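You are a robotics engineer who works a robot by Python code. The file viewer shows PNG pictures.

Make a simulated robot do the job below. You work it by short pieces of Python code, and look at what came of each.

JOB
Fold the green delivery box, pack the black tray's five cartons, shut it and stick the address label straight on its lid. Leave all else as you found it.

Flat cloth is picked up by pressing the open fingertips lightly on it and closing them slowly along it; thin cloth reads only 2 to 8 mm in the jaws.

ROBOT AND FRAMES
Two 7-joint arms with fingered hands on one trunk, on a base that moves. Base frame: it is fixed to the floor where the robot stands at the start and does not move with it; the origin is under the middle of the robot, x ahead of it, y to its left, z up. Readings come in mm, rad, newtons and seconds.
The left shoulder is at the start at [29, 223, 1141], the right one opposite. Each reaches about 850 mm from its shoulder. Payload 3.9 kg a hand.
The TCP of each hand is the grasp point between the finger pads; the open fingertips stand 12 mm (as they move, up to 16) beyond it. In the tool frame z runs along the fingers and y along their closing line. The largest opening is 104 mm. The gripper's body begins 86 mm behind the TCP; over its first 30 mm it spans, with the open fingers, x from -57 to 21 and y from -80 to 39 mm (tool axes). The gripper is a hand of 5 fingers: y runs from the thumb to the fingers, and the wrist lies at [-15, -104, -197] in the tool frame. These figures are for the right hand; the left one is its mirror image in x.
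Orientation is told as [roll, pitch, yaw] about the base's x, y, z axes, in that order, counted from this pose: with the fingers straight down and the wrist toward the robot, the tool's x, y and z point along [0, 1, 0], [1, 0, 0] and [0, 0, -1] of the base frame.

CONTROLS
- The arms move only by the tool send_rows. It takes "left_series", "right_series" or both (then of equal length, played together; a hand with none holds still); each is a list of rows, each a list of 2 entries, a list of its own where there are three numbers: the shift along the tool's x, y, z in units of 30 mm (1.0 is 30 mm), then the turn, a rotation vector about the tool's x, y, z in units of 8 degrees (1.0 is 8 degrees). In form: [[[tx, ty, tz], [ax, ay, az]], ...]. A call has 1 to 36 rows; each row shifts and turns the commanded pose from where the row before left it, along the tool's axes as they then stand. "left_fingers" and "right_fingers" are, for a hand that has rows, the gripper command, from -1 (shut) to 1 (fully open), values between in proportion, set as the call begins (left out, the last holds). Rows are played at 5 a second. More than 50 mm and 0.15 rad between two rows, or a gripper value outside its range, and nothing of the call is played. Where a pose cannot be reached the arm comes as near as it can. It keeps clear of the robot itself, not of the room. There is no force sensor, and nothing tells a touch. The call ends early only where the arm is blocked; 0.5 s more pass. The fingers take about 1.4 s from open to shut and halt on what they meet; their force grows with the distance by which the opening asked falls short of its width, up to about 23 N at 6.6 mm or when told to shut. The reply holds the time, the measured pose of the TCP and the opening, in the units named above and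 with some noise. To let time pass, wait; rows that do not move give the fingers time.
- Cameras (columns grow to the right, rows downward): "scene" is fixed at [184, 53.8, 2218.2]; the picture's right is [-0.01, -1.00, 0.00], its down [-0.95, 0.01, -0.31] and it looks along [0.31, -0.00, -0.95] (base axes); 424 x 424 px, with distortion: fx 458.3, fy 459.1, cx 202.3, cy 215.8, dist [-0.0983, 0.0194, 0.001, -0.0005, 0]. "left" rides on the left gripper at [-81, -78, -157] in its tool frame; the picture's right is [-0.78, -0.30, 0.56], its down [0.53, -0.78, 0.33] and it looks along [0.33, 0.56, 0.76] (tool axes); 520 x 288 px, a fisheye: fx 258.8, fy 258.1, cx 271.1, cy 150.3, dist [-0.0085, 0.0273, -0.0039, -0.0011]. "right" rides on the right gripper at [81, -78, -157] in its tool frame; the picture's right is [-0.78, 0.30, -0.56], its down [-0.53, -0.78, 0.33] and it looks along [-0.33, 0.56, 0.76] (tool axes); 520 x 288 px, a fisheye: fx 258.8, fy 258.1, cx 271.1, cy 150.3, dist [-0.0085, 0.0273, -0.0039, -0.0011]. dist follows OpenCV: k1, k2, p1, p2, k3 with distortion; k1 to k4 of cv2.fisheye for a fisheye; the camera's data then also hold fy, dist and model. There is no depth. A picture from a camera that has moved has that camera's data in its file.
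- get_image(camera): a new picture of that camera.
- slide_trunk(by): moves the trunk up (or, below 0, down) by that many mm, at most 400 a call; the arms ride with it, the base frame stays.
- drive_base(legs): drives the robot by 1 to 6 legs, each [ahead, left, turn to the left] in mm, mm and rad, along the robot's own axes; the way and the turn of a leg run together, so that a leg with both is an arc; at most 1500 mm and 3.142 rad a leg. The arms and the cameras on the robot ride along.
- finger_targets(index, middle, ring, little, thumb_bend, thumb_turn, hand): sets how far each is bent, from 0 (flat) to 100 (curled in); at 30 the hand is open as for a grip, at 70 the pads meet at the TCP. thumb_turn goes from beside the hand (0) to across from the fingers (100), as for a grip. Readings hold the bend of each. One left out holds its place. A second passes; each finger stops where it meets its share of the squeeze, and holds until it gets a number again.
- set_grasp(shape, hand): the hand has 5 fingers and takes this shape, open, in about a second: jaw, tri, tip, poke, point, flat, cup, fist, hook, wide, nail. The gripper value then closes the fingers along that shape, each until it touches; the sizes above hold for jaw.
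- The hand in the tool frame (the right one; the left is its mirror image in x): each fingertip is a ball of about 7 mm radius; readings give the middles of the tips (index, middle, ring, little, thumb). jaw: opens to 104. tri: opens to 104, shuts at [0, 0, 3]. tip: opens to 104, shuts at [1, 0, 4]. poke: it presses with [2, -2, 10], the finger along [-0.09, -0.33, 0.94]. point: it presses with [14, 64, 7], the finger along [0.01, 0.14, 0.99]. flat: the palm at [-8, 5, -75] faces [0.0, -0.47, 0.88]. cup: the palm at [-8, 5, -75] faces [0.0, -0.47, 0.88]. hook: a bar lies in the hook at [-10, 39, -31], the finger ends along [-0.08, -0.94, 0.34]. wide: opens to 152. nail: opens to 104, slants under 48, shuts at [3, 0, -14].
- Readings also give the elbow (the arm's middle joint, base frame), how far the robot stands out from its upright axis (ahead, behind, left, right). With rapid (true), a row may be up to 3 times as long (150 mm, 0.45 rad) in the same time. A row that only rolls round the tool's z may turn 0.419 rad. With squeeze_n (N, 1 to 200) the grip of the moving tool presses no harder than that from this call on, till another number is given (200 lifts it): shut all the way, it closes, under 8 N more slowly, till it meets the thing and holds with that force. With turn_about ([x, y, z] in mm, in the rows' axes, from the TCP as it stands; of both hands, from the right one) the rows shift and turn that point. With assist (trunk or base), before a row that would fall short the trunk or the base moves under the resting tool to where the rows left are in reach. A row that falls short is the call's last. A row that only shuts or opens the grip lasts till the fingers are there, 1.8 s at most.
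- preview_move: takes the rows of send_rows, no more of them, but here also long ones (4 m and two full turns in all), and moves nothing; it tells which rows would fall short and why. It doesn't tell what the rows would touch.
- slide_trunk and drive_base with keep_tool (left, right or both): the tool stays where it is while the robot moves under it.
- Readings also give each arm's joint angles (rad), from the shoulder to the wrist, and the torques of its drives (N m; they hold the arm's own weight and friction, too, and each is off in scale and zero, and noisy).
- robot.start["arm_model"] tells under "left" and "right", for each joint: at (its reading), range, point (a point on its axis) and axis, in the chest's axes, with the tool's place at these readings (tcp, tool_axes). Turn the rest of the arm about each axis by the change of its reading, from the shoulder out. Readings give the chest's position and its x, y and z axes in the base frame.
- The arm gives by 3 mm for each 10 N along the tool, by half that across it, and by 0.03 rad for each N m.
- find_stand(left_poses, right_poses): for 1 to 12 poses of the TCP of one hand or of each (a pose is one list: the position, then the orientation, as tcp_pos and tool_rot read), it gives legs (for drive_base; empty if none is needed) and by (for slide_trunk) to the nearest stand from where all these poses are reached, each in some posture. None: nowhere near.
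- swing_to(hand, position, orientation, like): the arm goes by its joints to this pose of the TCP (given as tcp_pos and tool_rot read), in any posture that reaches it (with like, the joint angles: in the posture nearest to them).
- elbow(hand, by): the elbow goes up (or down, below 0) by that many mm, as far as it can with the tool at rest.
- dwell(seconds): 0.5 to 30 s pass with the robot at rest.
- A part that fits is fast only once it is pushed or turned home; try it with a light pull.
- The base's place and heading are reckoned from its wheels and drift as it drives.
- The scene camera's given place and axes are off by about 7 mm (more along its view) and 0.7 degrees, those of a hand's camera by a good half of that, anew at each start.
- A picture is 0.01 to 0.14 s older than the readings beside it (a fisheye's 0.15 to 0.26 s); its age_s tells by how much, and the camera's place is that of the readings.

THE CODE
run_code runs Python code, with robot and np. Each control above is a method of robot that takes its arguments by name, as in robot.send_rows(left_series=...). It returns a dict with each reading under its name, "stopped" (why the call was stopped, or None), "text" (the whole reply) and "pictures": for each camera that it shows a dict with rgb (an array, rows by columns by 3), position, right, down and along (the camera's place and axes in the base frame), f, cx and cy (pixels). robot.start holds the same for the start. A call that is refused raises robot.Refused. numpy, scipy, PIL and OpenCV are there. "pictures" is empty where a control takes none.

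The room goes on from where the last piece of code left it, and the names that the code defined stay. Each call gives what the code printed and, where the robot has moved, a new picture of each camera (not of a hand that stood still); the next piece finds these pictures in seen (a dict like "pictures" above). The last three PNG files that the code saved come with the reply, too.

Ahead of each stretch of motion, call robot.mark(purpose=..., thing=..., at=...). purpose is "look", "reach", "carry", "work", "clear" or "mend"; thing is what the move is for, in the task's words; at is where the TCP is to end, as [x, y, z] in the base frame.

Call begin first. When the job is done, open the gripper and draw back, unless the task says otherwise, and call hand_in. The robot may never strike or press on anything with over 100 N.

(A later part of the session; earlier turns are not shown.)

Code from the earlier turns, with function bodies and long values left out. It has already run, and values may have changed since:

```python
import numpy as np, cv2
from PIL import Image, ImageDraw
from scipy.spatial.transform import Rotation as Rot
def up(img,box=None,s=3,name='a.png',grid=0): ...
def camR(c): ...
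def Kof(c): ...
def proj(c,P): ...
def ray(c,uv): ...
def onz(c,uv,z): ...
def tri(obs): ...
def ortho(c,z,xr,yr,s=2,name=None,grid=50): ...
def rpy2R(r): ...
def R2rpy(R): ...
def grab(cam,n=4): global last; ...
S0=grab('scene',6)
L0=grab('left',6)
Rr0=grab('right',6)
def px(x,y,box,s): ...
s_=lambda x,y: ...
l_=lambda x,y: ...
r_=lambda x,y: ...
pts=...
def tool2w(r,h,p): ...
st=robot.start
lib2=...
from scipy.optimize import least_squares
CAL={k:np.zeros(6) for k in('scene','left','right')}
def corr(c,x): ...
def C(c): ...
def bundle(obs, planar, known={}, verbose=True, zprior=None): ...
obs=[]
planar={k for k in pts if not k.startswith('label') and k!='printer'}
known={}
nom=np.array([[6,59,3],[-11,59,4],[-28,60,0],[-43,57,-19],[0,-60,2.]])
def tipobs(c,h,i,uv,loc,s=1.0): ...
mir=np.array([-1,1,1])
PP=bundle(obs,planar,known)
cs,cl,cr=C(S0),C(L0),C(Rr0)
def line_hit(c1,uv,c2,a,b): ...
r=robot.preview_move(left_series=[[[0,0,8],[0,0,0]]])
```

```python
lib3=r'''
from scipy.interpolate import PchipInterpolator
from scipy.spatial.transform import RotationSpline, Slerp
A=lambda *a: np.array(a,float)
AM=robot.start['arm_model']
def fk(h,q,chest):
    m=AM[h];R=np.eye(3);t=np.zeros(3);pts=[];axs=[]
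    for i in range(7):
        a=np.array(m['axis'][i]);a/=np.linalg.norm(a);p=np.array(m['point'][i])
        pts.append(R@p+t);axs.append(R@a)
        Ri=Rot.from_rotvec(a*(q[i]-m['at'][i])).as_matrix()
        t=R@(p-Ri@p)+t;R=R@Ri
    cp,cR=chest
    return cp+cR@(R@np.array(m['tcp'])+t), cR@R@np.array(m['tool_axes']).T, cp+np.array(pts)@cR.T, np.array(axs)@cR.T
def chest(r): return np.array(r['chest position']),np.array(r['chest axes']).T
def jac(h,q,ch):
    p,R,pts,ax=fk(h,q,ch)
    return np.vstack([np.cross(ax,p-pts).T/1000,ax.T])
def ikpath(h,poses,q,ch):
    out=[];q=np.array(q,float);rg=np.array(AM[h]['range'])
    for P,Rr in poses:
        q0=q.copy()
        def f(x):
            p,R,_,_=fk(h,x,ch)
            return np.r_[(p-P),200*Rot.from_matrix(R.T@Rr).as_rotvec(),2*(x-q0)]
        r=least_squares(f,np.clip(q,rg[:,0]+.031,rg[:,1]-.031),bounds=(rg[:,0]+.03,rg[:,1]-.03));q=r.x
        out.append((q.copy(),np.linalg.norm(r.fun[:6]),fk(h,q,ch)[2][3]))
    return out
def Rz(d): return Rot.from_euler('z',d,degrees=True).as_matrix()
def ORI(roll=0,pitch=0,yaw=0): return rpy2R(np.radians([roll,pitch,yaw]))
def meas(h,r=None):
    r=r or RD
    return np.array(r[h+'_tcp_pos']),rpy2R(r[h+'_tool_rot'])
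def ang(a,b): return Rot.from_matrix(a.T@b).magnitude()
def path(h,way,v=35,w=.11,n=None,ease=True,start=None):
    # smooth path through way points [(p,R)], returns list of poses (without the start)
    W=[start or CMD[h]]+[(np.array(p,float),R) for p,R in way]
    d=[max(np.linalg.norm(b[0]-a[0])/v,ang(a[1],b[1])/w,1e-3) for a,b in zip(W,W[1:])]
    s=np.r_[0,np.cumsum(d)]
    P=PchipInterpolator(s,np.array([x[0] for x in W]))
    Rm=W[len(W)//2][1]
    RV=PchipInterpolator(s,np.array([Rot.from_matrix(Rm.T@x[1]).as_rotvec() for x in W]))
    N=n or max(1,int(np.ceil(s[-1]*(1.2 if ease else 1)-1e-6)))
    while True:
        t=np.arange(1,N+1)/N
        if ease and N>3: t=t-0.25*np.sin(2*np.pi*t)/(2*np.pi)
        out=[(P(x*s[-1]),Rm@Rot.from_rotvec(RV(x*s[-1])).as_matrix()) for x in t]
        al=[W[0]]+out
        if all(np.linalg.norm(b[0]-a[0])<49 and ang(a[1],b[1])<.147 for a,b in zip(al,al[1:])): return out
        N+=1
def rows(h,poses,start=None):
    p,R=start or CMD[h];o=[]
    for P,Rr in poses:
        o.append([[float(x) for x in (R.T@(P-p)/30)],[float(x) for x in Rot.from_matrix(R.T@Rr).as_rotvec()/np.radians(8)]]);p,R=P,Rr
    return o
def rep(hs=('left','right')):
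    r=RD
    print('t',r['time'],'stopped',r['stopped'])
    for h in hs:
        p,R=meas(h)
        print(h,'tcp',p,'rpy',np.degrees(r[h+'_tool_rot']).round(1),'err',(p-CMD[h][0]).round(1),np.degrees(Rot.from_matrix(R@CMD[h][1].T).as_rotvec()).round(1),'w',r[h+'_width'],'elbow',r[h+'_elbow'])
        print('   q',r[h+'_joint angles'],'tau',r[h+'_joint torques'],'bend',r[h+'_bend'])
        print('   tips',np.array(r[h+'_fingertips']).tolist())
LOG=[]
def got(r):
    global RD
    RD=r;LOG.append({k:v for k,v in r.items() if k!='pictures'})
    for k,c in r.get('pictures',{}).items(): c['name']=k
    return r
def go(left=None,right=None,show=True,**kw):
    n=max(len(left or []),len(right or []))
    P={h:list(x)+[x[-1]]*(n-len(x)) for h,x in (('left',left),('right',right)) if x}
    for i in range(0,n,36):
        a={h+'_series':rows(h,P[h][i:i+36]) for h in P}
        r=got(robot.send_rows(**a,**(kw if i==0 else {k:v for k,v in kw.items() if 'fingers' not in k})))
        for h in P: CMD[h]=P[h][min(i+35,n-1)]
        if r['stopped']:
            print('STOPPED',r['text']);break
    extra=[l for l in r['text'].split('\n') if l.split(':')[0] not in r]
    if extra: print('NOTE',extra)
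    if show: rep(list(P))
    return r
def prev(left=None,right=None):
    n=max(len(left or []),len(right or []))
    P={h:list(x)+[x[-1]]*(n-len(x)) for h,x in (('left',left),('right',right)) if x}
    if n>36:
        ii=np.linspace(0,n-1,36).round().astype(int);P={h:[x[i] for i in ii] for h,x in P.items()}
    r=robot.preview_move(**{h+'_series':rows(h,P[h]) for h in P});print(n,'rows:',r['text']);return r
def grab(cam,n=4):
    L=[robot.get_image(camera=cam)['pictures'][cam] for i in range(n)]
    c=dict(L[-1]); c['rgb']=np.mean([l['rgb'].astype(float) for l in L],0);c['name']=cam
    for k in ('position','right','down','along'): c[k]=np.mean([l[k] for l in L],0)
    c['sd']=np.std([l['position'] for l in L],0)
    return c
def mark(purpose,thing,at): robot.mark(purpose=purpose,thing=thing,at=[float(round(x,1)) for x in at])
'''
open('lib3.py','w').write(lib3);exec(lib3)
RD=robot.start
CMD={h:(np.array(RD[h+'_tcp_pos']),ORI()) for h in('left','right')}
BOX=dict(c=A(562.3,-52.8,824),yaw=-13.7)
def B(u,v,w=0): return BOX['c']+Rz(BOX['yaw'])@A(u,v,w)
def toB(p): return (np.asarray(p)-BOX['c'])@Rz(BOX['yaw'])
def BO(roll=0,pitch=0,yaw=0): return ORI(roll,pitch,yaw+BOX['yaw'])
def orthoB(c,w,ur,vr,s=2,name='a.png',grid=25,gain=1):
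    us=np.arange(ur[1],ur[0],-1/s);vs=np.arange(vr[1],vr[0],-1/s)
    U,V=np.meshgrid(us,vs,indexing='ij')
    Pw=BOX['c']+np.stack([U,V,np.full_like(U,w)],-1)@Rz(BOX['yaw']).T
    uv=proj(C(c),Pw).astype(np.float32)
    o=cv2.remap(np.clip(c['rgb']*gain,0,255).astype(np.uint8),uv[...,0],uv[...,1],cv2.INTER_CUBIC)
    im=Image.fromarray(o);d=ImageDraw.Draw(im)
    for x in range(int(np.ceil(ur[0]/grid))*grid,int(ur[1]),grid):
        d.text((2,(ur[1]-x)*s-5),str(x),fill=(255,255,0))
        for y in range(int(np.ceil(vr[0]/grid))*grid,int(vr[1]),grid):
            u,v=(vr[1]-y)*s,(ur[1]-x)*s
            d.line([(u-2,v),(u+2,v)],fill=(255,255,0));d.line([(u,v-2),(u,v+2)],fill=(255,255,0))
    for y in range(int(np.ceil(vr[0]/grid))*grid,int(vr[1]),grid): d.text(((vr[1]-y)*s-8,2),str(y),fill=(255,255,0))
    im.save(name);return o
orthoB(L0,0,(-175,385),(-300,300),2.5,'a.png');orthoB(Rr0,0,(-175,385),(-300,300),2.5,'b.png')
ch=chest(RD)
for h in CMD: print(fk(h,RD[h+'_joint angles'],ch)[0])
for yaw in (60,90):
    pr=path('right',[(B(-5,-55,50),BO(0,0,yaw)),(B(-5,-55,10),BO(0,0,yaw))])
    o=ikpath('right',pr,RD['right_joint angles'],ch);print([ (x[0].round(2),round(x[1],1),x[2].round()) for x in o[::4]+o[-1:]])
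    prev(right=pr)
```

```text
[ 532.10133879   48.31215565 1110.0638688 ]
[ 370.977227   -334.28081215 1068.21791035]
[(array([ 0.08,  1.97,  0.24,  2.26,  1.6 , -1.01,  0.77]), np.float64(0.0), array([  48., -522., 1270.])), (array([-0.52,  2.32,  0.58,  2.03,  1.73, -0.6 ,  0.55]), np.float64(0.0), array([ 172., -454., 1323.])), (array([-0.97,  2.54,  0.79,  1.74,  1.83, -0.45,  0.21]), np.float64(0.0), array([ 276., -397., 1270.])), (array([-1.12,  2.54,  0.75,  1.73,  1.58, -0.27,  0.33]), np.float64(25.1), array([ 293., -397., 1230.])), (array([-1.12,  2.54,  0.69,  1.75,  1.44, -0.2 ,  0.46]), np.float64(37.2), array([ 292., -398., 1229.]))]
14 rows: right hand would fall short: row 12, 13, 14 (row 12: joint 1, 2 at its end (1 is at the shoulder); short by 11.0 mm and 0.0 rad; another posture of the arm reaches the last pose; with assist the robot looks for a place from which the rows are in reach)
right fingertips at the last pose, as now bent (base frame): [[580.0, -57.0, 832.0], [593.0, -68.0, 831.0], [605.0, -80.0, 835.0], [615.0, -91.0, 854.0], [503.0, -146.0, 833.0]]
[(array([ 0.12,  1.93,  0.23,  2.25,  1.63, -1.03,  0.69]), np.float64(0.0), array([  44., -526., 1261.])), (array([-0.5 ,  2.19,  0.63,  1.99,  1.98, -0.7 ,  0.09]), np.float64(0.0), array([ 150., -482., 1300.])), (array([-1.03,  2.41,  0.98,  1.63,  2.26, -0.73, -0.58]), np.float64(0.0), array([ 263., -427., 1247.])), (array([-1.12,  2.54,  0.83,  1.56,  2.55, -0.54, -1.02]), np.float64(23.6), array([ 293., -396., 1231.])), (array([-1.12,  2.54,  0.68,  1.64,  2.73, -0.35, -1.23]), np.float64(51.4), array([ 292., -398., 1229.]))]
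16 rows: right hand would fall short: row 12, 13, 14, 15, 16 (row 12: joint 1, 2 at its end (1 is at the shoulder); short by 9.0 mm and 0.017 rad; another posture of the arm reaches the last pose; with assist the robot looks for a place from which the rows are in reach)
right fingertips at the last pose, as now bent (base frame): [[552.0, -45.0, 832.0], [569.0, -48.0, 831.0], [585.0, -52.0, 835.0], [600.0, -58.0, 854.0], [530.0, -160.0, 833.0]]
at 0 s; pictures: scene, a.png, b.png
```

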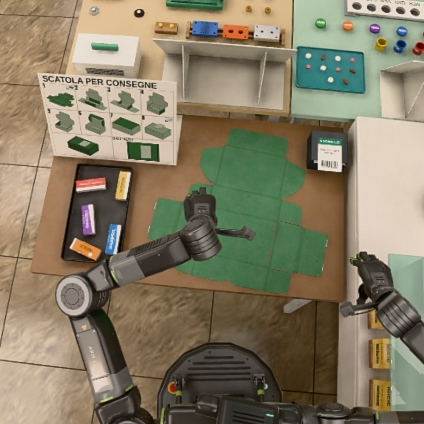

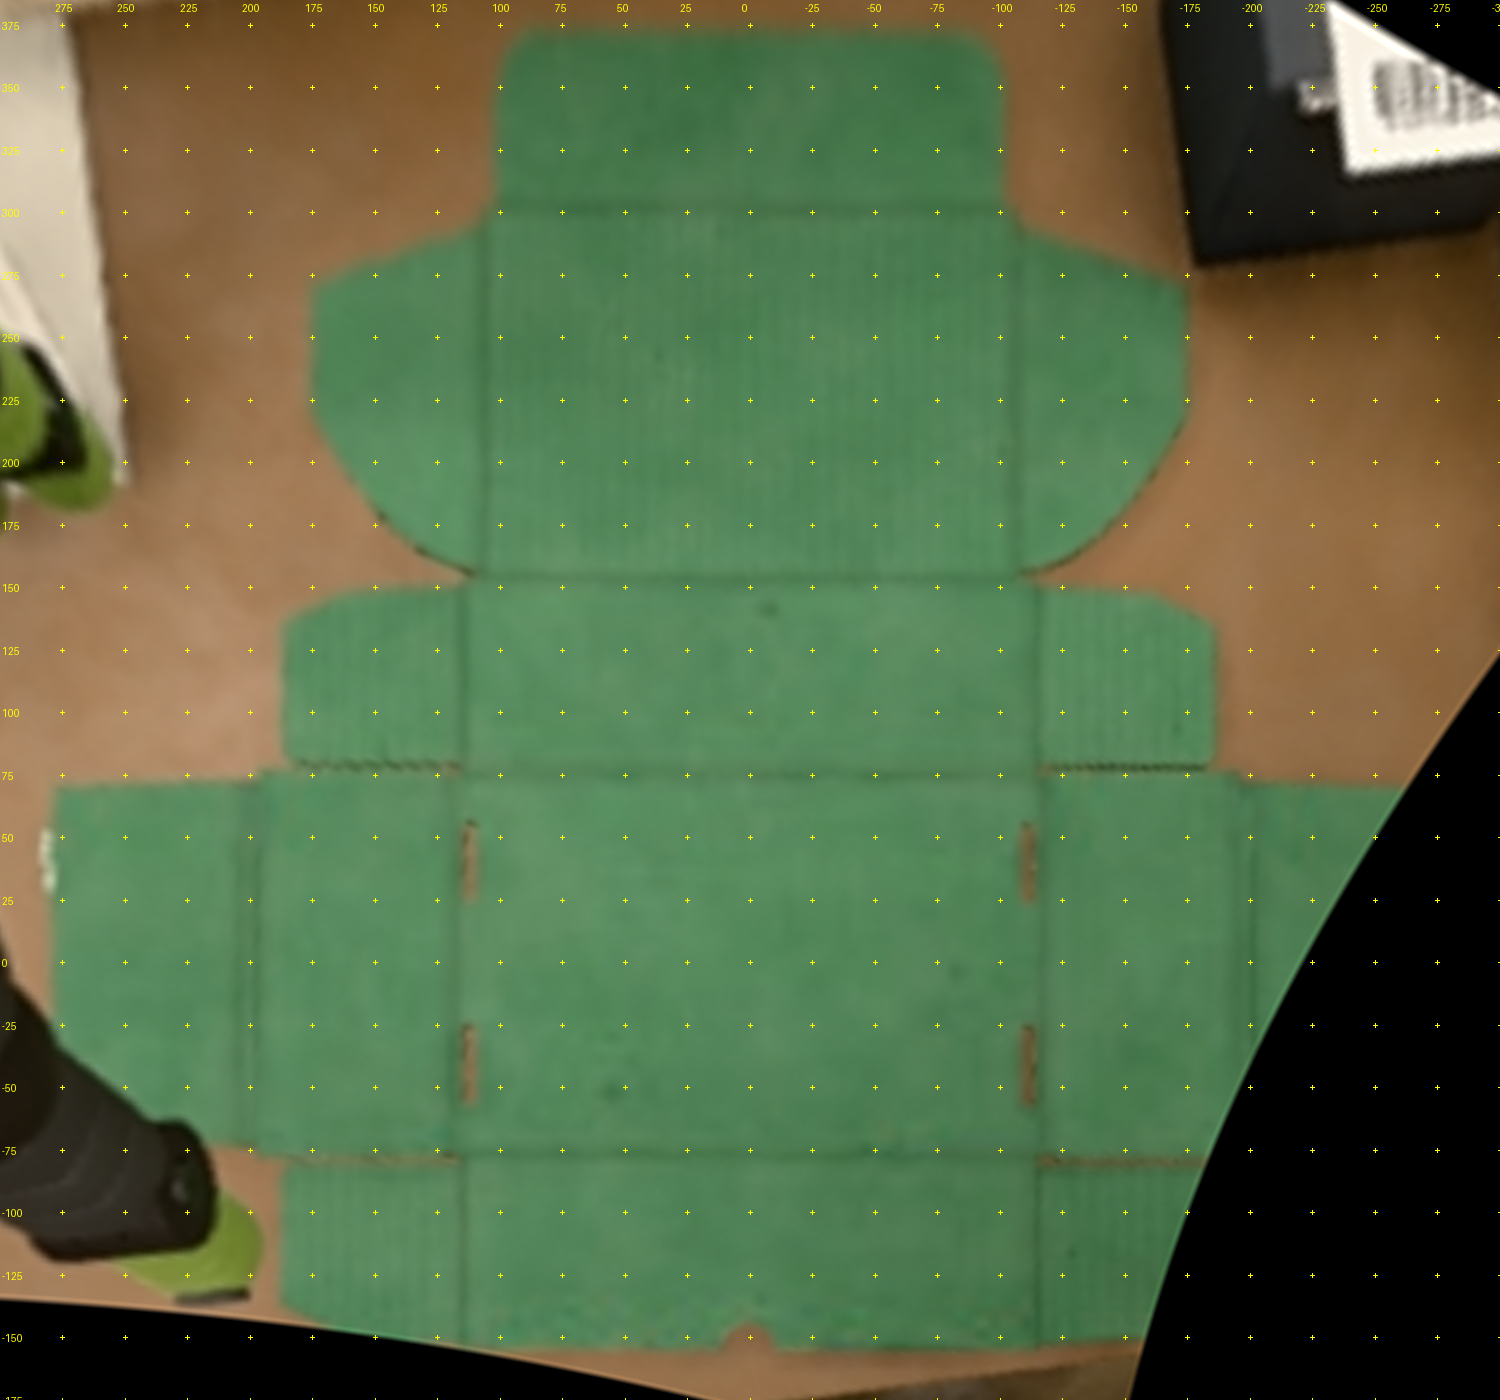

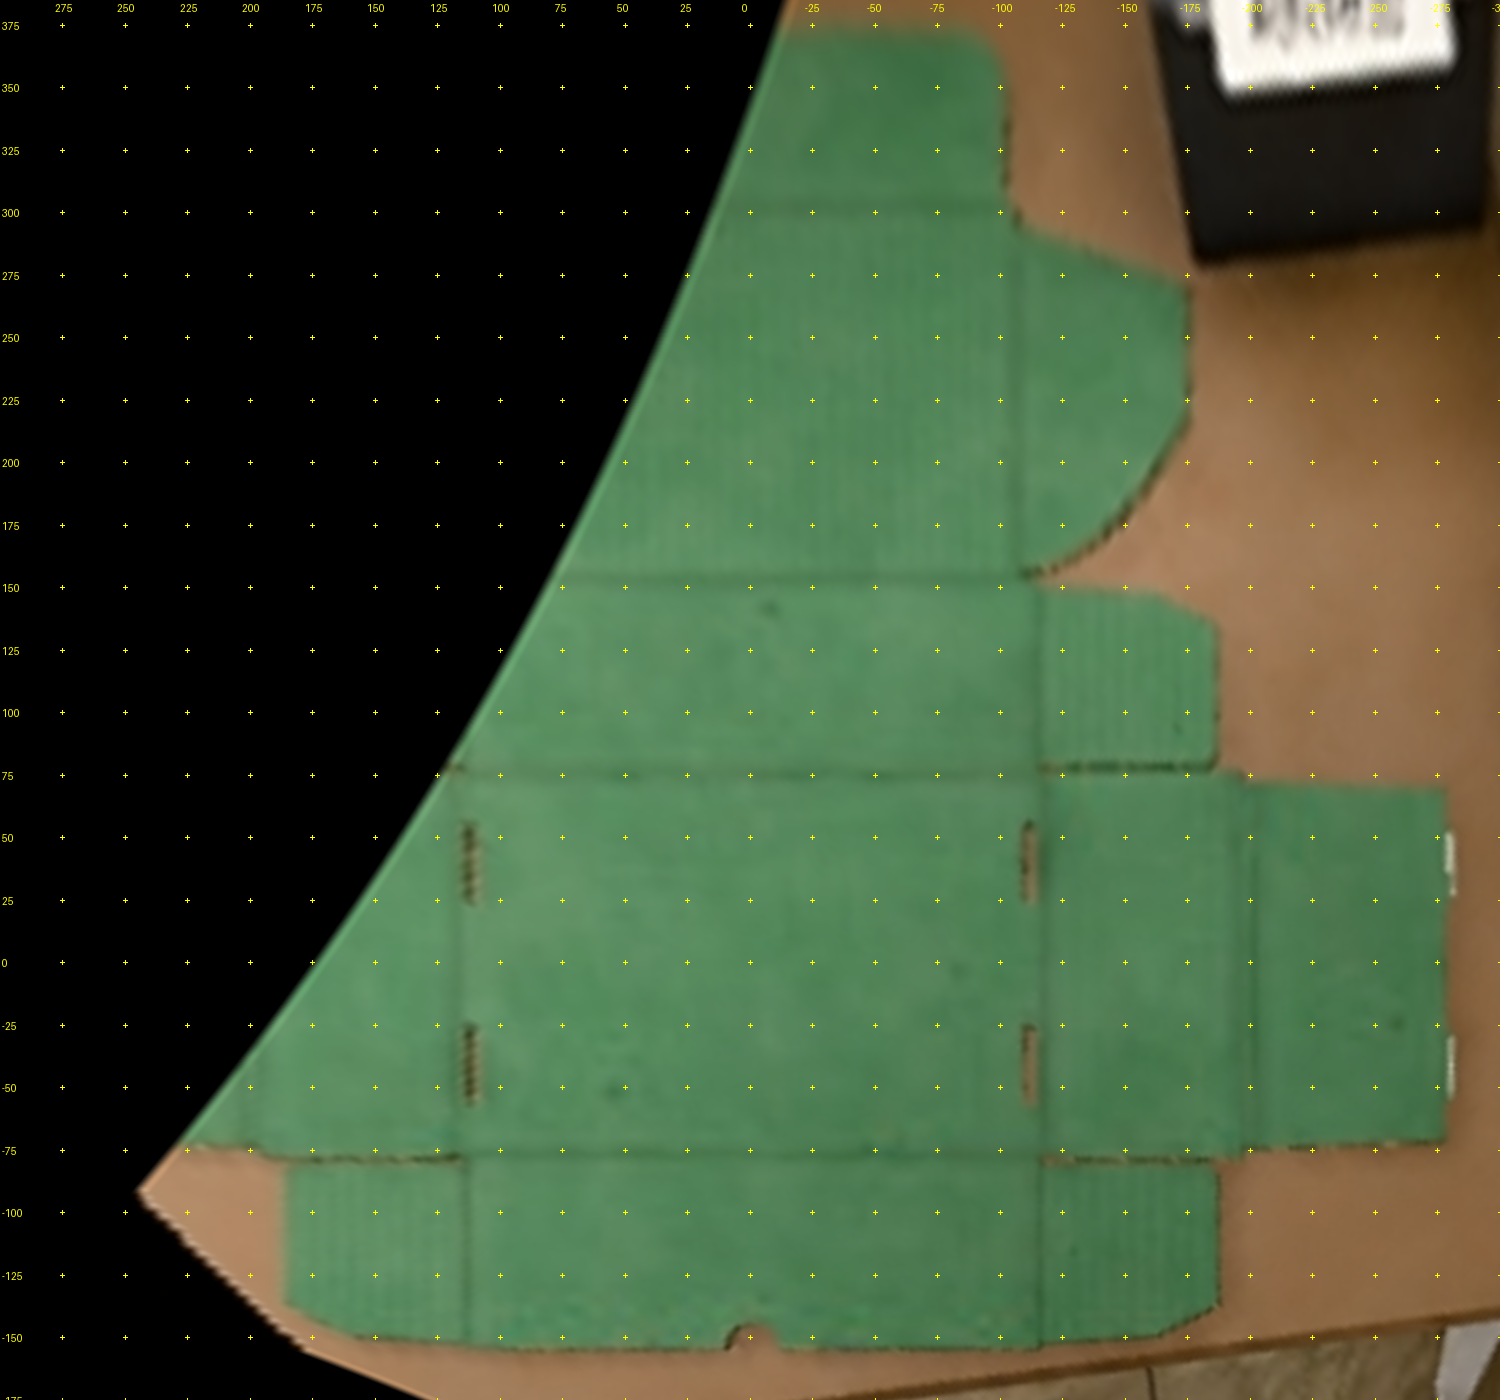

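```python
BOX['c']=B(-1,-0.5)
def iksols(h,P,Rr,ch,ez,n=40,seed=0):
    rg=np.array(AM[h]['range']);rs=np.random.RandomState(seed);S=[]
    for i in range(n):
        def f(x):
            p,R,pts,_=fk(h,x,ch)
            return np.r_[(p-P),200*Rot.from_matrix(R.T@Rr).as_rotvec(),.1*(pts[3][2]-ez)]
        r=least_squares(f,rs.uniform(rg[:,0]+.05,rg[:,1]-.05),bounds=(rg[:,0]+.03,rg[:,1]-.03))
        if np.linalg.norm(r.fun[:6])<1 and all(np.abs(r.x-s).max()>.3 for s in S): S.append(r.x)
    return S
ch=chest(RD);ch2=(ch[0]+A(0,0,90),ch[1])
q0=np.array(RD['right_joint angles'])
for P,Rr in ((B(-5,-55,140),BO(0,0,80)),):
    for s in iksols('right',P,Rr,ch2,1220):
        print(s.round(2),fk('right',s,ch2)[2][3].round())
        if s[1]<1.57 and fk('right',s,ch2)[2][3][1]<-230:
            for t in np.linspace(0,1,7):
                p,R,pts,_=fk('right',q0+(s-q0)*t,ch2);print('    ',p.round(),pts[3].round(),pts[5].round())
ch3=(ch[0]+A(220,40,90),ch[1])
for nm,P,Rr in (('hold',B(-5,-55,10),BO(0,0,90)),('side',B(-80,-230,5),BO(0,-25,0)),('label',A(770,-348,896),ORI(0,-75,-6))):
    print(nm)
    for s in iksols('right',P,Rr,ch3,1180,25):
        e=fk('right',s,ch3)[2][3]
        if s[1]<1.57 and e[1]<-150: print(s.round(2),e.round())
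```

```text
[ 1.61  0.67 -1.75  1.49 -1.29  0.78  2.66] [ 298. -411. 1220.]
     [ 371. -334. 1158.] [  28. -534. 1329.] [ 266. -349. 1355.]
     [ 479. -374. 1189.] [  36. -548. 1263.] [ 296. -402. 1315.]
     [ 551. -367. 1210.] [  70. -546. 1207.] [ 340. -418. 1261.]
     [ 589. -288. 1205.] [ 125. -530. 1170.] [ 392. -393. 1210.]
     [ 585. -165. 1159.] [ 188. -500. 1160.] [ 444. -338. 1176.]
     [ 551.  -79. 1062.] [ 250. -460. 1178.] [ 485. -269. 1160.]
     [ 543. -105.  964.] [ 298. -411. 1220.] [ 515. -207. 1161.]
[ 1.61  0.67 -1.75  1.49  1.85 -0.78 -0.48] [ 298. -411. 1220.]
     [ 371. -334. 1158.] [  28. -534. 1329.] [ 266. -349. 1355.]
     [ 394. -342. 1123.] [  36. -548. 1263.] [ 296. -402. 1315.]
     [ 426. -317. 1081.] [  70. -546. 1207.] [ 339. -418. 1261.]
     [ 459. -263. 1041.] [ 125. -530. 1170.] [ 392. -393. 1210.]
     [ 488. -196. 1008.] [ 188. -500. 1160.] [ 443. -337. 1176.]
     [ 513. -137.  982.] [ 250. -460. 1178.] [ 485. -269. 1160.]
     [ 543. -105.  964.] [ 298. -411. 1220.] [ 515. -207. 1161.]
hold
[ 1.41  1.03 -2.04  2.11 -1.91  0.45  2.93] [ 428. -453. 1180.]
[ 1.41  1.03 -2.04  2.11  1.23 -0.45 -0.21] [ 428. -453. 1180.]
side
label
[ 1.29  0.78 -2.54  1.37  2.28  1.74 -0.29] [ 471. -404. 1132.]
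[ 1.29  0.78 -2.54  1.37 -0.86 -1.74  2.85] [ 471. -404. 1132.]
[ 1.29 -0.05  2.54  1.38  0.54 -1.89 -2.52] [ 553. -177. 1103.]
at 0 s; pictures: none, as the robot has not moved
```

```python
def glass_clear(p):
    q=(np.asarray(p)-A(435,-413,1104))@Rz(-6)
    d=np.array([q[0],q[1],q[2]]);return np.linalg.norm(np.maximum(d,0)) if d.max()>0 else d.max()
def scan(h,P,Rr,ch,q,step=.25,n=14):
    # follow the self-motion from a solution near q
    rg=np.array(AM[h]['range']);out=[]
    def solve(q0):
        def f(x):
            p,R,_,_=fk(h,x,ch);return np.r_[(p-P),200*Rot.from_matrix(R.T@Rr).as_rotvec(),1*(x-q0)]
        r=least_squares(f,np.clip(q0,rg[:,0]+.051,rg[:,1]-.051),bounds=(rg[:,0]+.05,rg[:,1]-.05));return r.x,np.linalg.norm(r.fun[:6])
    q,e=solve(np.array(q,float))
    if e>1: return []
    for sg in (1,-1):
        x=q.copy();nv0=None;L=[]
        for i in range(n):
            nv=np.linalg.svd(jac(h,x,ch))[2][-1]
            if nv0 is None: nv=nv*np.sign(nv[0])*sg
            elif nv@nv0<0: nv=-nv
            nv0=nv;y,e=solve(x+step*nv)
            if e>1 or np.linalg.norm(y-x)<.05: break
            x=y;L.append(x)
        out=(L[::-1]+[q]) if sg==1 else out+L
    return out
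qa=[1.2,0.8,-1.75,1.49,1.85,-0.78,-0.48]
for off in (A(220,80,0),A(220,80,90)):
  ch3=(ch[0]+off,ch[1]);print('=====',off)
  for nm,P,Rr,qq in (('hold',B(-5,-55,10),BO(0,0,90),qa),('side',B(-80,-230,5),BO(0,-25,0),[0.5,1,-1.7,2,2.3,1,0]),('label',A(770,-348,896),ORI(0,-75,-6),[1.29,0.78,-2.54,1.37,2.28,1.74,-0.29]),('label',A(770,-348,896),ORI(0,-75,-6),[0.5,0.5,0,1.37,0,-1,0])):
    print(nm)
    for s in scan('right',P,Rr,ch3,qq)[::3]:
        e=fk('right',s,ch3)[2][3];print('  ',s.round(2),e.round(),round(glass_clear(e)))
```

```text
===== [220.  80.   0.]
hold
   [ 2.07  1.11 -2.52  2.24  1.72 -0.42 -0.51] [ 399. -430. 1191.] 87
   [ 1.66  1.24 -2.02  2.24  1.6  -0.64 -0.47] [ 373. -446. 1135.] 31
   [ 1.18  1.27 -1.47  2.24  1.54 -0.8  -0.47] [ 355. -449. 1091.] -13
   [ 0.71  1.21 -0.93  2.24  1.48 -0.97 -0.49] [ 338. -442. 1042.] -39
   [ 0.33  0.99 -0.43  2.24  1.38 -1.27 -0.54] [ 316. -411.  964.] -10
   [ 0.18  0.58 -0.07  2.24  1.21 -1.7  -0.66] [ 302. -321.  870.] 78
side
label
   [ 1.54  1.06 -2.52  1.61  2.12  1.55 -0.37] [ 419. -421. 1106.] 2
   [ 1.16  1.19 -1.96  1.61  1.93  1.35 -0.47] [ 371. -438. 1069.] -32
   [ 0.73  1.2  -1.39  1.61  1.79  1.18 -0.52] [ 337. -440. 1034.] -37
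   [ 0.32  1.12 -0.82  1.61  1.63  0.99 -0.55] [ 302. -430.  992.] -31
   [ 0.05  0.89 -0.32  1.61  1.36  0.7  -0.52] [ 266. -393.  929.] 2
label
   [ 0.85 -0.33  1.56  1.61 -1.93  1.35  1.27] [475. -56. 917.] 360
   [ 0.51 -0.24  1.1   1.61 -1.64  0.99  1.35] [397. -80. 853.] 327
   [ 0.24 -0.03  0.71  1.61 -1.26  0.63  1.29] [ 323. -144.  820.] 256
   [ 0.1   0.18  0.45  1.61 -0.75  0.39  0.99] [ 280. -210.  820.] 186
   [ 0.04  0.33  0.3   1.61 -0.19  0.32  0.56] [ 262. -253.  831.] 141
   [0.01 0.46 0.17 1.61 0.37 0.33 0.1 ] [ 253. -290.  847.] 103
   [-0.01  0.64 -0.01  1.61  0.93  0.45 -0.31] [ 251. -337.  876.] 56
   [ 0.06  0.91 -0.35  1.61  1.38  0.73 -0.53] [ 268. -397.  934.] -2
   [ 0.34  1.13 -0.86  1.61  1.65  1.01 -0.55] [ 305. -431.  996.] -32
   [ 0.76  1.2  -1.43  1.61  1.8   1.19 -0.52] [ 339. -440. 1037.] -37
===== [220.  80.  90.]
hold
   [ 1.78  0.99 -2.52  2.09  1.51 -0.2  -0.43] [ 441. -408. 1241.] 138
   [ 1.48  1.12 -2.12  2.09  1.46 -0.41 -0.49] [ 404. -430. 1195.] 91
   [ 1.03  1.18 -1.57  2.09  1.41 -0.62 -0.55] [ 368. -437. 1147.] 43
   [ 0.57  1.12 -1.02  2.09  1.35 -0.82 -0.61] [ 335. -430. 1097.] -7
   [ 0.19  0.92 -0.51  2.09  1.25 -1.11 -0.71] [ 294. -396. 1027.] 2
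   [ 0.03  0.54 -0.12  2.09  1.08 -1.51 -0.88] [ 259. -307.  946.] 87
   [ 0.03  0.11  0.16  2.09  0.81 -1.88 -1.15] [ 260. -180.  904.] 213
side
   [ 0.93  1.32 -2.52  2.35  2.17  1.63 -0.8 ] [ 311. -456. 1157.] 53
   [ 0.52  1.39 -2.05  2.35  2.13  1.53 -0.87] [ 275. -461. 1158.] 54
   [ 0.02  1.41 -1.51  2.35  2.11  1.45 -0.92] [ 248. -462. 1159.] 55
   [-0.49  1.38 -0.96  2.35  2.08  1.36 -0.97] [ 219. -460. 1158.] 54
   [-0.94  1.24 -0.43  2.35  2.05  1.19 -1.06] [ 163. -449. 1153.] 49
label
   [ 1.26  0.84 -2.52  1.29  2.23  1.69 -0.21] [ 457. -377. 1132.] 51
   [ 0.98  0.98 -1.97  1.29  1.93  1.47 -0.32] [ 402. -403. 1102.] 7
   [ 0.62  1.   -1.4   1.29  1.67  1.27 -0.37] [ 356. -406. 1067.] -2
   [ 0.3   0.91 -0.84  1.29  1.39  1.05 -0.36] [ 313. -391. 1025.] 10
   [ 0.11  0.71 -0.35  1.29  0.98  0.8  -0.24] [ 279. -349.  977.] 47
label
   [ 0.95 -0.19  1.92  1.29 -2.06  1.57  0.95] [ 497.  -97. 1019.] 322
   [ 0.66 -0.23  1.45  1.29 -1.67  1.27  1.04] [433. -87. 962.] 324
   [ 0.38 -0.13  0.99  1.29 -1.27  0.96  1.01] [ 363. -116.  923.] 288
   [ 0.19  0.05  0.61  1.29 -0.78  0.72  0.81] [ 309. -171.  908.] 228
   [ 0.1   0.25  0.32  1.29 -0.22  0.61  0.48] [ 279. -227.  914.] 168
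   [0.06 0.44 0.06 1.29 0.34 0.62 0.12] [ 268. -281.  933.] 113
   [ 0.08  0.66 -0.26  1.29  0.88  0.76 -0.19] [ 274. -337.  967.] 59
   [ 0.24  0.87 -0.72  1.29  1.31  0.99 -0.35] [ 304. -384. 1015.] 16
   [ 0.55  0.99 -1.27  1.29  1.61  1.22 -0.38] [ 346. -405. 1059.] -1
   [ 0.9   0.99 -1.84  1.29  1.87  1.43 -0.34] [ 391. -405. 1095.] 3
at 0 s; pictures: none, as the robot has not moved
```

```python
def to_stand(P,R,stand):
    x,y,hd,dz=stand
    return Rz(-hd)@(P-A(x,y,dz)),Rz(-hd)@R
def ch_at(stand):
    x,y,hd,dz=stand;return (Rz(hd)@ch[0]+A(x,y,dz),Rz(hd)@ch[1])
def tipat(P,R,loc): return (np.asarray(P)-R@np.asarray(loc,float),R)
keyL={'front':tipat(B(-160,90,0),BO(0,-15,0),A(0,-12,-4)),'frontup':tipat(B(-55,90,60),BO(0,-15,0),A(0,-12,-4)),
'lid':tipat(B(300,118,0),BO(0,10,10),A(0,12,-4)),'lidup':tipat(B(20,120,190),BO(0,0,0),A(0,12,-4)),
'ear':tipat(B(90,170,35),BO(0,-38,-90),A(-14,64,0)),'side':tipat(B(0,283,0),BO(0,-15,-90),A(0,-12,-4)),'roll':(B(0,113,35),BO(0,0,-90))}
for stand in ((150,170,-25,40),(180,170,-30,40)):
    print('=====',stand)
    P=[to_stand(*keyL[k],stand) for k in keyL]
    for k,(p,R) in zip(keyL,P):
        mid=(p+A(0,0,100),R)
        r=robot.preview_move(left_series=rows('left',[mid,(p,R)]));print(k,p.round(),r['text'].split('\n')[0])
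    for s in scan('right',B(-5,-55,10),BO(0,0,90),ch_at(stand),qa)[::3]:
        e=fk('right',s,ch_at(stand))[2][3];print('  ',s.round(2),e.round(),round(glass_clear(e)))
```

```text
===== (150, 170, -25, 40)
front [305.  31. 783.] every row is in reach
frontup [408.  52. 843.] every row is in reach
lid [726. 142. 782.] left hand would fall short: row 1, 2 (row 1: the arm is stretched; short by 4.0 mm and 0.0 rad; the last pose is in reach with the trunk moved by -150.0 mm; with assist the robot looks for a place from which the rows are in reach)
lidup [451.  91. 970.] every row is in reach
ear [526. 208. 780.] left hand would fall short: row 1, 2 (row 1: joint 7 at its end (1 is at the shoulder); short by 123.0 mm and 0.646 rad; another posture of the arm reaches the last pose; with assist the robot looks for a place from which the rows are in reach)
side [414. 237. 783.] left hand would fall short: row 1, 2 (row 1: joint 7 at its end (1 is at the shoulder); short by 125.0 mm and 0.541 rad; another posture of the arm reaches the last pose; with assist the robot looks for a place from which the rows are in reach)
roll [445.  82. 819.] left hand would fall short: row 1, 2 (row 1: joint 7 at its end (1 is at the shoulder); short by 53.0 mm and 0.349 rad; another posture of the arm reaches the last pose; with assist the robot looks for a place from which the rows are in reach)
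   [ 1.82  0.42 -2.39  1.43  2.81 -0.67 -1.62] [ 307. -281. 1220.] 166
   [ 1.62  0.55 -2.04  1.43  2.34 -0.8  -1.33] [ 280. -306. 1167.] 110
   [ 1.33  0.61 -1.57  1.43  1.94 -1.03 -1.14] [ 255. -311. 1096.] 83
   [ 1.02  0.54 -1.07  1.43  1.6  -1.31 -1.08] [ 240. -285. 1021.] 107
   [ 0.78  0.33 -0.59  1.43  1.25 -1.63 -1.13] [ 240. -223.  954.] 168
   [ 0.66  0.04 -0.17  1.43  0.84 -1.93 -1.3 ] [ 261. -137.  920.] 256
===== (180, 170, -30, 40)
front [275.  42. 783.] every row is in reach
frontup [376.  72. 843.] every row is in reach
lid [685. 189. 782.] every row is in reach
lidup [416. 115. 970.] every row is in reach
ear [480. 238. 780.] left hand would fall short: row 1, 2 (row 1: joint 7 at its end (1 is at the shoulder); short by 122.0 mm and 0.559 rad; another posture of the arm reaches the last pose; with assist the robot looks for a place from which the rows are in reach)
side [366. 257. 783.] left hand would fall short: row 1, 2 (row 1: joint 7 at its end (1 is at the shoulder); short by 123.0 mm and 0.454 rad; another posture of the arm reaches the last pose; with assist the robot looks for a place from which the rows are in reach)
roll [410. 106. 819.] left hand would fall short: row 1, 2 (row 1: joint 7 at its end (1 is at the shoulder); short by 35.0 mm and 0.209 rad; another posture of the arm reaches the last pose; with assist the robot looks for a place from which the rows are in reach)
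   [ 1.83  0.36 -2.39  1.47  2.81 -0.66 -1.63] [ 310. -281. 1224.] 169
   [ 1.63  0.5  -2.04  1.47  2.33 -0.79 -1.33] [ 281. -307. 1168.] 110
   [ 1.34  0.56 -1.59  1.47  1.92 -1.03 -1.14] [ 254. -311. 1095.] 82
   [ 1.02  0.5  -1.09  1.47  1.59 -1.33 -1.08] [ 239. -282. 1016.] 109
   [ 0.77  0.29 -0.62  1.47  1.24 -1.66 -1.13] [ 242. -218.  948.] 174
   [ 0.64  0.   -0.22  1.47  0.84 -1.96 -1.31] [ 265. -130.  915.] 263
at 0 s; pictures: scene
```

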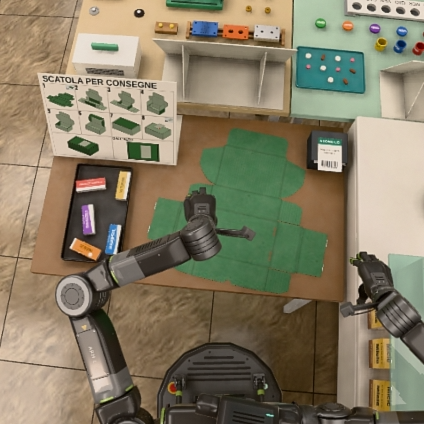

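```python
stand=(180,170,-30,60);c4=ch_at(stand)
ql=np.array(RD['left_joint angles'])
Pl=tipat(B(-165,90,130),BO(0,-15,0),A(0,-12,-4))
for s in iksols('left',*Pl,c4,1120,30):
    e=fk('left',s,c4)[2][3]
    print(s.round(2),e.round())
    if s[1]<1.57 and s[6]>0 and e[1]>330:
        qlA=s
        for t in np.linspace(0,1,7):
            p,R,pts,_=fk('left',ql+(s-ql)*t,c4);print('    ',p.round(),pts[3].round(),pts[5].round())
for k in keyL:
    sc=scan('left',*keyL[k],c4,[1.2,.6,-1.5,1.8,1.2,-1.2,0.8]);print(k)
    for s in sc[::4]: print('   ',s.round(2),fk('left',s,c4)[2][3].round())
Pr=(B(-5,-55,130),BO(0,0,75))
for s in iksols('right',*Pr,c4,1180,30):
    print(s.round(2),fk('right',s,c4)[2][3].round())
    if s[1]<1.57 and s[4]>0 and s[2]<0:
        qrA=s
        for t in np.linspace(0,1,7):
            p,R,pts,_=fk('right',q0+(s-q0)*t,c4);print('    ',p.round(),pts[3].round(),round(glass_clear(pts[3])),pts[5].round(),round(glass_clear(pts[5])),round(glass_clear(p)))
```

```text
front
    [ 0.25  0.29 -1.37  2.23 -0.73 -1.96  1.35] [409. 382. 886.]
    [-0.27  0.05 -0.94  2.23 -1.04 -1.48  0.97] [235. 399. 886.]
    [-0.68 -0.35 -0.66  2.23 -1.19 -0.92  0.68] [ 87. 339. 967.]
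frontup
    [ 2.03 -0.18 -2.52  2.25  0.85 -1.43  2.93] [ 545.  138. 1308.]
    [ 1.65  0.21 -2.19  2.25  0.6  -1.82  2.5 ] [ 625.  232. 1193.]
lid
    [ 1.6   0.09 -2.52  0.62  1.92 -0.76  1.08] [ 610.  202. 1173.]
    [ 1.46  0.2  -1.89  0.62  1.32 -0.95  1.09] [ 617.  230. 1135.]
    [ 1.25  0.19 -1.17  0.62  0.71 -1.14  0.95] [ 603.  235. 1083.]
    [ 1.09  0.05 -0.45  0.62  0.1  -1.23  0.73] [ 572.  210. 1046.]
    [ 1.07 -0.17  0.26  0.62 -0.52 -1.18  0.49] [ 540.  164. 1043.]
    [ 1.2  -0.34  0.98  0.62 -1.13 -1.02  0.31] [ 523.  124. 1076.]
lidup
    [ 2.54  0.19 -2.52  2.25  1.28 -0.87  2.26] [ 528.  287. 1444.]
    [ 2.16  0.52 -2.09  2.25  1.16 -1.36  2.06] [ 617.  349. 1336.]
    [ 1.6   0.63 -1.5   2.25  0.95 -1.81  1.81] [ 646.  366. 1190.]
ear
    [ 1.52  0.82 -2.52  1.2   0.69  1.09  0.6 ] [ 632.  434. 1156.]
    [ 1.18  0.97 -1.85  1.2   0.14  0.97  0.9 ] [ 603.  484. 1106.]
    [ 0.78  0.95 -1.16  1.2  -0.37  1.    1.19] [ 568.  500. 1049.]
    [ 0.47  0.76 -0.48  1.2  -0.92  1.18  1.46] [525. 482. 982.]
    [ 0.39  0.41  0.12  1.2  -1.5   1.55  1.6 ] [484. 406. 922.]
side
    [ 1.65  1.25 -2.32  1.83  2.81 -0.48 -1.87] [ 573.  556. 1188.]
    [ 1.2   1.32 -1.77  1.83  2.47 -0.56 -1.6 ] [ 552.  575. 1153.]
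    [ 0.6   1.29 -1.06  1.83  2.18 -0.68 -1.4 ] [ 528.  586. 1112.]
    [ 0.12  1.07 -0.37  1.83  1.85 -0.95 -1.22] [ 484.  582. 1039.]
    [ 0.03  0.58  0.13  1.83  1.45 -1.49 -1.17] [418. 501. 926.]
    [ 0.18  0.14  0.48  1.83  1.07 -1.96 -1.32] [392. 370. 881.]
roll
    [ 1.96  0.6  -2.52  1.93  2.   -0.14 -0.48] [ 638.  367. 1272.]
    [ 1.69  0.79 -2.13  1.93  1.59 -0.44 -0.25] [ 639.  420. 1203.]
    [ 1.15  0.87 -1.43  1.93  1.38 -0.84 -0.31] [ 612.  455. 1097.]
    [ 0.65  0.68 -0.75  1.93  1.18 -1.25 -0.45] [552. 440. 988.]
    [ 0.38  0.22 -0.23  1.93  0.85 -1.73 -0.74] [455. 350. 901.]
[ 1.57  0.67 -1.63  1.7  -1.23  0.95  2.44] [ 234. -334. 1180.]
[ 1.57  0.67 -1.63  1.7   1.91 -0.95 -0.71] [ 234. -334. 1180.]
     [ 334. -305. 1128.] [ -63. -307. 1299.] 203 [ 236. -265. 1325.] 255 100
     [ 344. -311. 1091.] [ -63. -323. 1233.] 135 [ 236. -315. 1286.] 198 92
     [ 378. -292. 1052.] [ -32. -338. 1177.] 77 [ 264. -341. 1238.] 144 115
     [ 426. -250. 1020.] [  22. -351. 1139.] 39 [ 319. -338. 1196.] 111 161
     [ 475. -194.  996.] [  92. -357. 1126.] 30 [ 388. -308. 1168.] 118 222
     [ 514. -140.  975.] [ 166. -352. 1141.] 49 [ 454. -258. 1155.] 164 284
     [ 543. -105.  954.] [ 234. -334. 1180.] 95 [ 506. -204. 1151.] 226 326
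at 0 s; pictures: none, as the robot has not moved
```

```python
def show_scan(h,P,R,c,seeds,k=3):
    for sd in seeds:
        sc=scan(h,P,R,c,sd)
        if sc:
            for s in sc[::k]+sc[-1:]:
                e=fk(h,s,c)[2][3];print('   ',s.round(2),e.round(),round(glass_clear(e)) if h=='right' else '')
            return
    print('    none')
for stand in ((80,130,-14,120),(60,150,-14,120)):
    c4=ch_at(stand);print('=====',stand)
    for k in ('front','frontup'):
        print(k);show_scan('left',*keyL[k],c4,[[1.2,.6,-1.5,1.8,1.2,-1.2,1.2],[1.6,.3,-2,2,.6,-1.6,2]])
    print('hold');show_scan('right',B(-5,-55,10),BO(0,0,85),c4,[qa])
    Pl=tipat(B(-165,90,150),BO(0,-15,0),A(0,-12,-4))
    for s in iksols('left',*Pl,c4,1230,16):
        e=fk('left',s,c4)[2][3]
        if s[1]<1.57 and s[6]>0 and e[1]>330:
            print(s.round(2),e.round());qlA=s
            for t in np.linspace(0,1,7):
                p,R,pts,_=fk('left',ql+(s-ql)*t,c4);print('    ',p.round(),pts[3].round(),pts[5].round())
    Pr=(B(-5,-55,150),BO(0,0,75))
    for s in iksols('right',*Pr,c4,1270,16):
        if s[1]<1.57 and s[4]>0 and s[2]<0:
            qrA=s;print(s.round(2))
            for t in np.linspace(0,1,7):
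                p,R,pts,_=fk('right',q0+(s-q0)*t,c4);print('    ',p.round(),pts[3].round(),round(glass_clear(pts[3])),pts[5].round(),round(glass_clear(pts[5])),round(glass_clear(p)))
```

```text
===== (80, 130, -14, 120)
front
    [ 1.5  -0.02 -2.52  2.    0.32 -1.57  2.59] [ 472.  245. 1199.] 
    [ 1.27  0.22 -2.25  2.    0.1  -1.64  2.25] [ 466.  323. 1133.] 
    [ 0.92  0.4  -1.86  2.   -0.16 -1.63  1.83] [ 412.  392. 1052.] 
    [ 0.52  0.43 -1.43  2.   -0.39 -1.52  1.45] [324. 422. 985.] 
    [ 0.13  0.29 -1.    2.   -0.58 -1.33  1.08] [213. 408. 942.] 
    [-0.18  0.   -0.64  2.   -0.69 -1.05  0.69] [ 98. 345. 938.] 
    [-0.38 -0.35 -0.38  2.   -0.67 -0.77  0.26] [ 23. 252. 977.] 
    [-0.38 -0.35 -0.38  2.   -0.67 -0.77  0.26] [ 23. 252. 977.] 
frontup
    [ 1.78  0.01 -2.51  1.9   0.47 -1.23  2.5 ] [ 479.  254. 1292.] 
    [ 1.48  0.29 -2.13  1.9   0.29 -1.39  2.08] [ 486.  341. 1200.] 
    [ 1.1   0.42 -1.69  1.9   0.08 -1.47  1.68] [ 447.  389. 1102.] 
    [ 0.71  0.38 -1.24  1.9  -0.13 -1.46  1.29] [ 376.  396. 1015.] 
    [ 0.36  0.18 -0.83  1.9  -0.34 -1.36  0.87] [280. 358. 953.] 
    [ 0.11 -0.15 -0.48  1.9  -0.5  -1.17  0.44] [179. 275. 939.] 
    [ 0.02 -0.35 -0.33  1.9  -0.55 -1.05  0.21] [139. 224. 954.] 
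hold
    [ 1.6   0.45 -2.35  1.25  2.81 -0.54 -1.57] [ 315. -292. 1235.] 170
    [ 1.45  0.55 -2.04  1.25  2.36 -0.63 -1.3 ] [ 292. -311. 1198.] 127
    [ 1.2   0.6  -1.58  1.25  1.91 -0.83 -1.12] [ 263. -317. 1140.] 85
    [ 0.92  0.54 -1.07  1.25  1.53 -1.09 -1.07] [ 237. -295. 1076.] 97
    [ 0.7   0.35 -0.57  1.25  1.17 -1.38 -1.14] [ 223. -240. 1019.] 150
    [ 0.6   0.08 -0.11  1.25  0.76 -1.64 -1.31] [ 228. -159.  989.] 231
    [ 0.63 -0.21  0.31  1.25  0.32 -1.8  -1.58] [253. -78. 998.] 314
    [ 0.7  -0.35  0.57  1.25  0.05 -1.83 -1.76] [ 272.  -41. 1019.] 353
[ 1.7   0.71 -1.95  1.58  2.06 -0.69 -0.73]
     [ 359. -284. 1188.] [ -22. -395. 1359.] 255 [ 254. -273. 1385.] 306 147
     [ 374. -288. 1147.] [ -19. -410. 1295.] 191 [ 270. -329. 1340.] 245 125
     [ 406. -261. 1103.] [  14. -417. 1240.] 136 [ 307. -350. 1282.] 185 149
     [ 445. -210. 1064.] [  70. -416. 1206.] 102 [ 361. -334. 1230.] 145 203
     [ 481. -151. 1031.] [ 138. -404. 1200.] 96 [ 419. -291. 1193.] 149 266
     [ 511. -108.  999.] [ 205. -382. 1223.] 119 [ 468. -241. 1174.] 189 314
     [ 543. -105.  974.] [ 259. -349. 1270.] 172 [ 506. -204. 1171.] 231 326
===== (60, 150, -14, 120)
front
    [ 1.54 -0.06 -2.52  1.92  0.37 -1.48  2.59] [ 449.  251. 1212.] 
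    [ 1.31  0.18 -2.23  1.92  0.15 -1.58  2.23] [ 449.  330. 1143.] 
    [ 0.95  0.36 -1.84  1.92 -0.11 -1.59  1.82] [ 399.  396. 1057.] 
    [ 0.56  0.37 -1.4   1.92 -0.35 -1.49  1.44] [314. 422. 986.] 
    [ 0.18  0.23 -0.98  1.92 -0.55 -1.31  1.06] [205. 405. 940.] 
    [-0.12 -0.06 -0.62  1.92 -0.68 -1.04  0.66] [ 93. 339. 936.] 
    [-0.28 -0.35 -0.4   1.92 -0.7  -0.82  0.32] [ 30. 265. 967.] 
    [-0.28 -0.35 -0.4   1.92 -0.7  -0.82  0.32] [ 30. 265. 967.] 
frontup
    [ 1.79 -0.03 -2.52  1.79  0.52 -1.15  2.48] [ 454.  260. 1295.] 
    [ 1.5   0.24 -2.13  1.79  0.34 -1.33  2.06] [ 467.  344. 1205.] 
    [ 1.13  0.37 -1.69  1.79  0.12 -1.42  1.66] [ 433.  390. 1107.] 
    [ 0.75  0.33 -1.24  1.79 -0.11 -1.42  1.27] [ 364.  395. 1019.] 
    [ 0.42  0.12 -0.82  1.79 -0.33 -1.33  0.86] [271. 356. 958.] 
    [ 0.17 -0.21 -0.46  1.79 -0.52 -1.14  0.43] [175. 274. 945.] 
    [ 0.11 -0.34 -0.35  1.79 -0.56 -1.06  0.28] [148. 240. 954.] 
hold
    [ 1.56  0.44 -2.3   1.11  2.81 -0.64 -1.6 ] [ 297. -268. 1223.] 177
    [ 1.43  0.52 -2.01  1.11  2.43 -0.72 -1.4 ] [ 278. -283. 1191.] 143
    [ 1.2   0.56 -1.54  1.11  1.96 -0.9  -1.22] [ 251. -287. 1138.] 111
    [ 0.95  0.49 -1.03  1.11  1.56 -1.14 -1.17] [ 230. -265. 1079.] 126
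    [ 0.76  0.31 -0.52  1.11  1.16 -1.4  -1.23] [ 221. -213. 1028.] 176
    [ 0.68  0.06 -0.05  1.11  0.72 -1.63 -1.4 ] [ 230. -140. 1004.] 250
    [ 0.72 -0.19  0.39  1.11  0.26 -1.77 -1.64] [ 255.  -70. 1016.] 322
    [ 0.81 -0.33  0.7   1.11 -0.05 -1.79 -1.82] [ 277.  -34. 1040.] 360
[ 1.57  0.26 -1.99  2.26  0.45 -1.76  2.11] [ 470.  347. 1230.]
     [ 588.   68. 1230.] [ 464.  392. 1323.] [ 490.  108. 1427.]
     [ 460.  -67. 1206.] [ 468.  383. 1308.] [ 466.   86. 1369.]
     [ 370. -130. 1248.] [ 470.  375. 1293.] [ 437.   74. 1312.]
     [ 380. -150. 1261.] [ 471.  367. 1277.] [ 403.   72. 1258.]
     [ 427. -134. 1187.] [ 472.  360. 1262.] [ 367.   80. 1209.]
     [ 446.  -63. 1065.] [ 471.  353. 1246.] [ 329.   97. 1169.]
     [434.  70. 973.] [ 470.  347. 1230.] [ 290.  121. 1137.]
[ 1.7   0.69 -1.96  1.46  2.17 -0.73 -0.86]
     [ 339. -264. 1188.] [ -42. -375. 1359.] 255 [ 234. -253. 1385.] 314 162
     [ 354. -272. 1146.] [ -38. -390. 1293.] 189 [ 251. -315. 1340.] 249 139
     [ 387. -247. 1101.] [  -4. -397. 1238.] 134 [ 291. -340. 1280.] 185 160
     [ 429. -199. 1060.] [  54. -395. 1203.] 99 [ 348. -327. 1224.] 142 212
     [ 469. -143. 1025.] [ 123. -383. 1198.] 94 [ 410. -287. 1186.] 148 272
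     [ 504. -104.  993.] [ 191. -359. 1221.] 121 [ 464. -238. 1168.] 188 317
     [ 543. -105.  974.] [ 246. -324. 1270.] 180 [ 506. -204. 1171.] 231 326
at 0 s; pictures: none, as the robot has not moved
```

```python
def leg_to(x,y,hd):
    X,Y,H=RD['robot x, y, heading'];th=np.radians(hd)-H
    d=(Rz(-np.degrees(H))@A(x-X,y-Y,0))[:2]
    if abs(th)>1e-3:
        M=np.array([[np.sin(th),-(1-np.cos(th))],[1-np.cos(th),np.sin(th)]])/th;d=np.linalg.solve(M,d)
    return [float(d[0]),float(d[1]),float(th)]
def sync(hs=('left','right')):
    for h in hs: CMD[h]=meas(h)
mark('reach','green delivery box',Pl[0])
got(robot.slide_trunk(by=120));print(RD['text'])
lg=leg_to(60,150,-14);print(lg)
got(robot.drive_base(legs=[lg]));print(RD['text']);sync()
```

```text
time: 2.0
left_tcp_pos: [532.5, 46.1, 1228.9]
left_tool_rot: [0.004, 0.004, -0.002]
left_width: 103.6
left_shape: jaw
left_bend: [30.0, 30.0, 30.0, 30.0, 30.0, 97.0]
left_fingertips: [[-6.1, 57.2, 2.6], [10.8, 59.6, 3.4], [28.4, 60.5, -0.9], [43.1, 57.2, -18.5], [-0.1, -59.2, 1.8]]
left_joint angles: [1.834, 0.391, -1.417, 1.564, -1.922, 1.571, -2.0]
left_joint torques: [18.31, -0.32, 6.49, -1.41, -0.63, -0.15, -0.02]
left_elbow: [313.6, 330.5, 1346.8]
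right_tcp_pos: [371.0, -336.3, 1187.4]
right_tool_rot: [0.004, 0.004, 0.0]
right_width: 103.6
right_shape: jaw
right_bend: [30.0, 30.0, 30.0, 30.0, 30.0, 97.0]
right_fingertips: [[6.2, 58.4, 3.3], [-11.2, 59.7, 3.5], [-27.9, 59.0, -0.2], [-43.3, 57.2, -18.5], [0.0, -59.3, 1.9]]
right_joint angles: [0.089, 1.943, 0.169, 2.244, 1.573, -1.052, 0.81]
right_joint torques: [6.8, 12.24, 6.69, -3.33, -0.38, 0.44, 0.1]
right_elbow: [21.1, -529.6, 1388.6]
trunk travel left (down, up): [-378.0, 13.0]
robot x, y, heading: [1.0, -0.9, -0.004]
stands out: [609.0, 311.0, 396.0, 608.0]
chest position: [-28.1, -2.9, 1264.0]
chest axes: [[1.0, 0.0, -0.0021], [0.0, 1.0, 0.0015], [0.0021, -0.0015, 1.0]]
[39.952220546504165, 157.42416679094268, -0.24034609527920614]
time: 4.1
left_tcp_pos: [585.2, 67.0, 1228.7]
left_tool_rot: [0.002, 0.0, -0.244]
left_width: 103.6
left_shape: jaw
left_bend: [30.0, 30.0, 30.0, 30.0, 30.0, 97.0]
left_fingertips: [[-6.1, 57.2, 2.6], [10.8, 59.6, 3.4], [28.4, 60.5, -0.9], [43.1, 57.2, -18.5], [-0.1, -59.2, 1.8]]
left_joint angles: [1.833, 0.391, -1.417, 1.566, -1.923, 1.571, -1.995]
left_joint torques: [18.57, -0.81, 6.59, -1.31, -0.79, -0.16, 0.07]
left_elbow: [438.8, 396.4, 1350.1]
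right_tcp_pos: [337.1, -265.5, 1186.6]
right_tool_rot: [0.001, 0.002, -0.243]
right_width: 103.6
right_shape: jaw
right_bend: [30.0, 30.0, 30.0, 30.0, 30.0, 97.0]
right_fingertips: [[6.2, 58.4, 3.3], [-11.2, 59.7, 3.5], [-27.9, 59.0, -0.2], [-43.3, 57.2, -18.5], [0.0, -59.3, 1.9]]
right_joint angles: [0.094, 1.939, 0.166, 2.246, 1.569, -1.054, 0.81]
right_joint torques: [6.69, 11.43, 6.22, -3.47, -0.52, 0.43, 0.06]
right_elbow: [-49.8, -364.3, 1387.7]
trunk travel left (down, up): [-379.0, 13.0]
robot x, y, heading: [59.3, 152.6, -0.241]
stands out: [608.0, 311.0, 397.0, 607.0]
chest position: [29.1, 154.9, 1263.9]
chest axes: [[0.9706, -0.2408, -0.0021], [0.2408, 0.9706, 0.0005], [0.0019, -0.001, 1.0]]
at 4 s; pictures: scene, right, left
```

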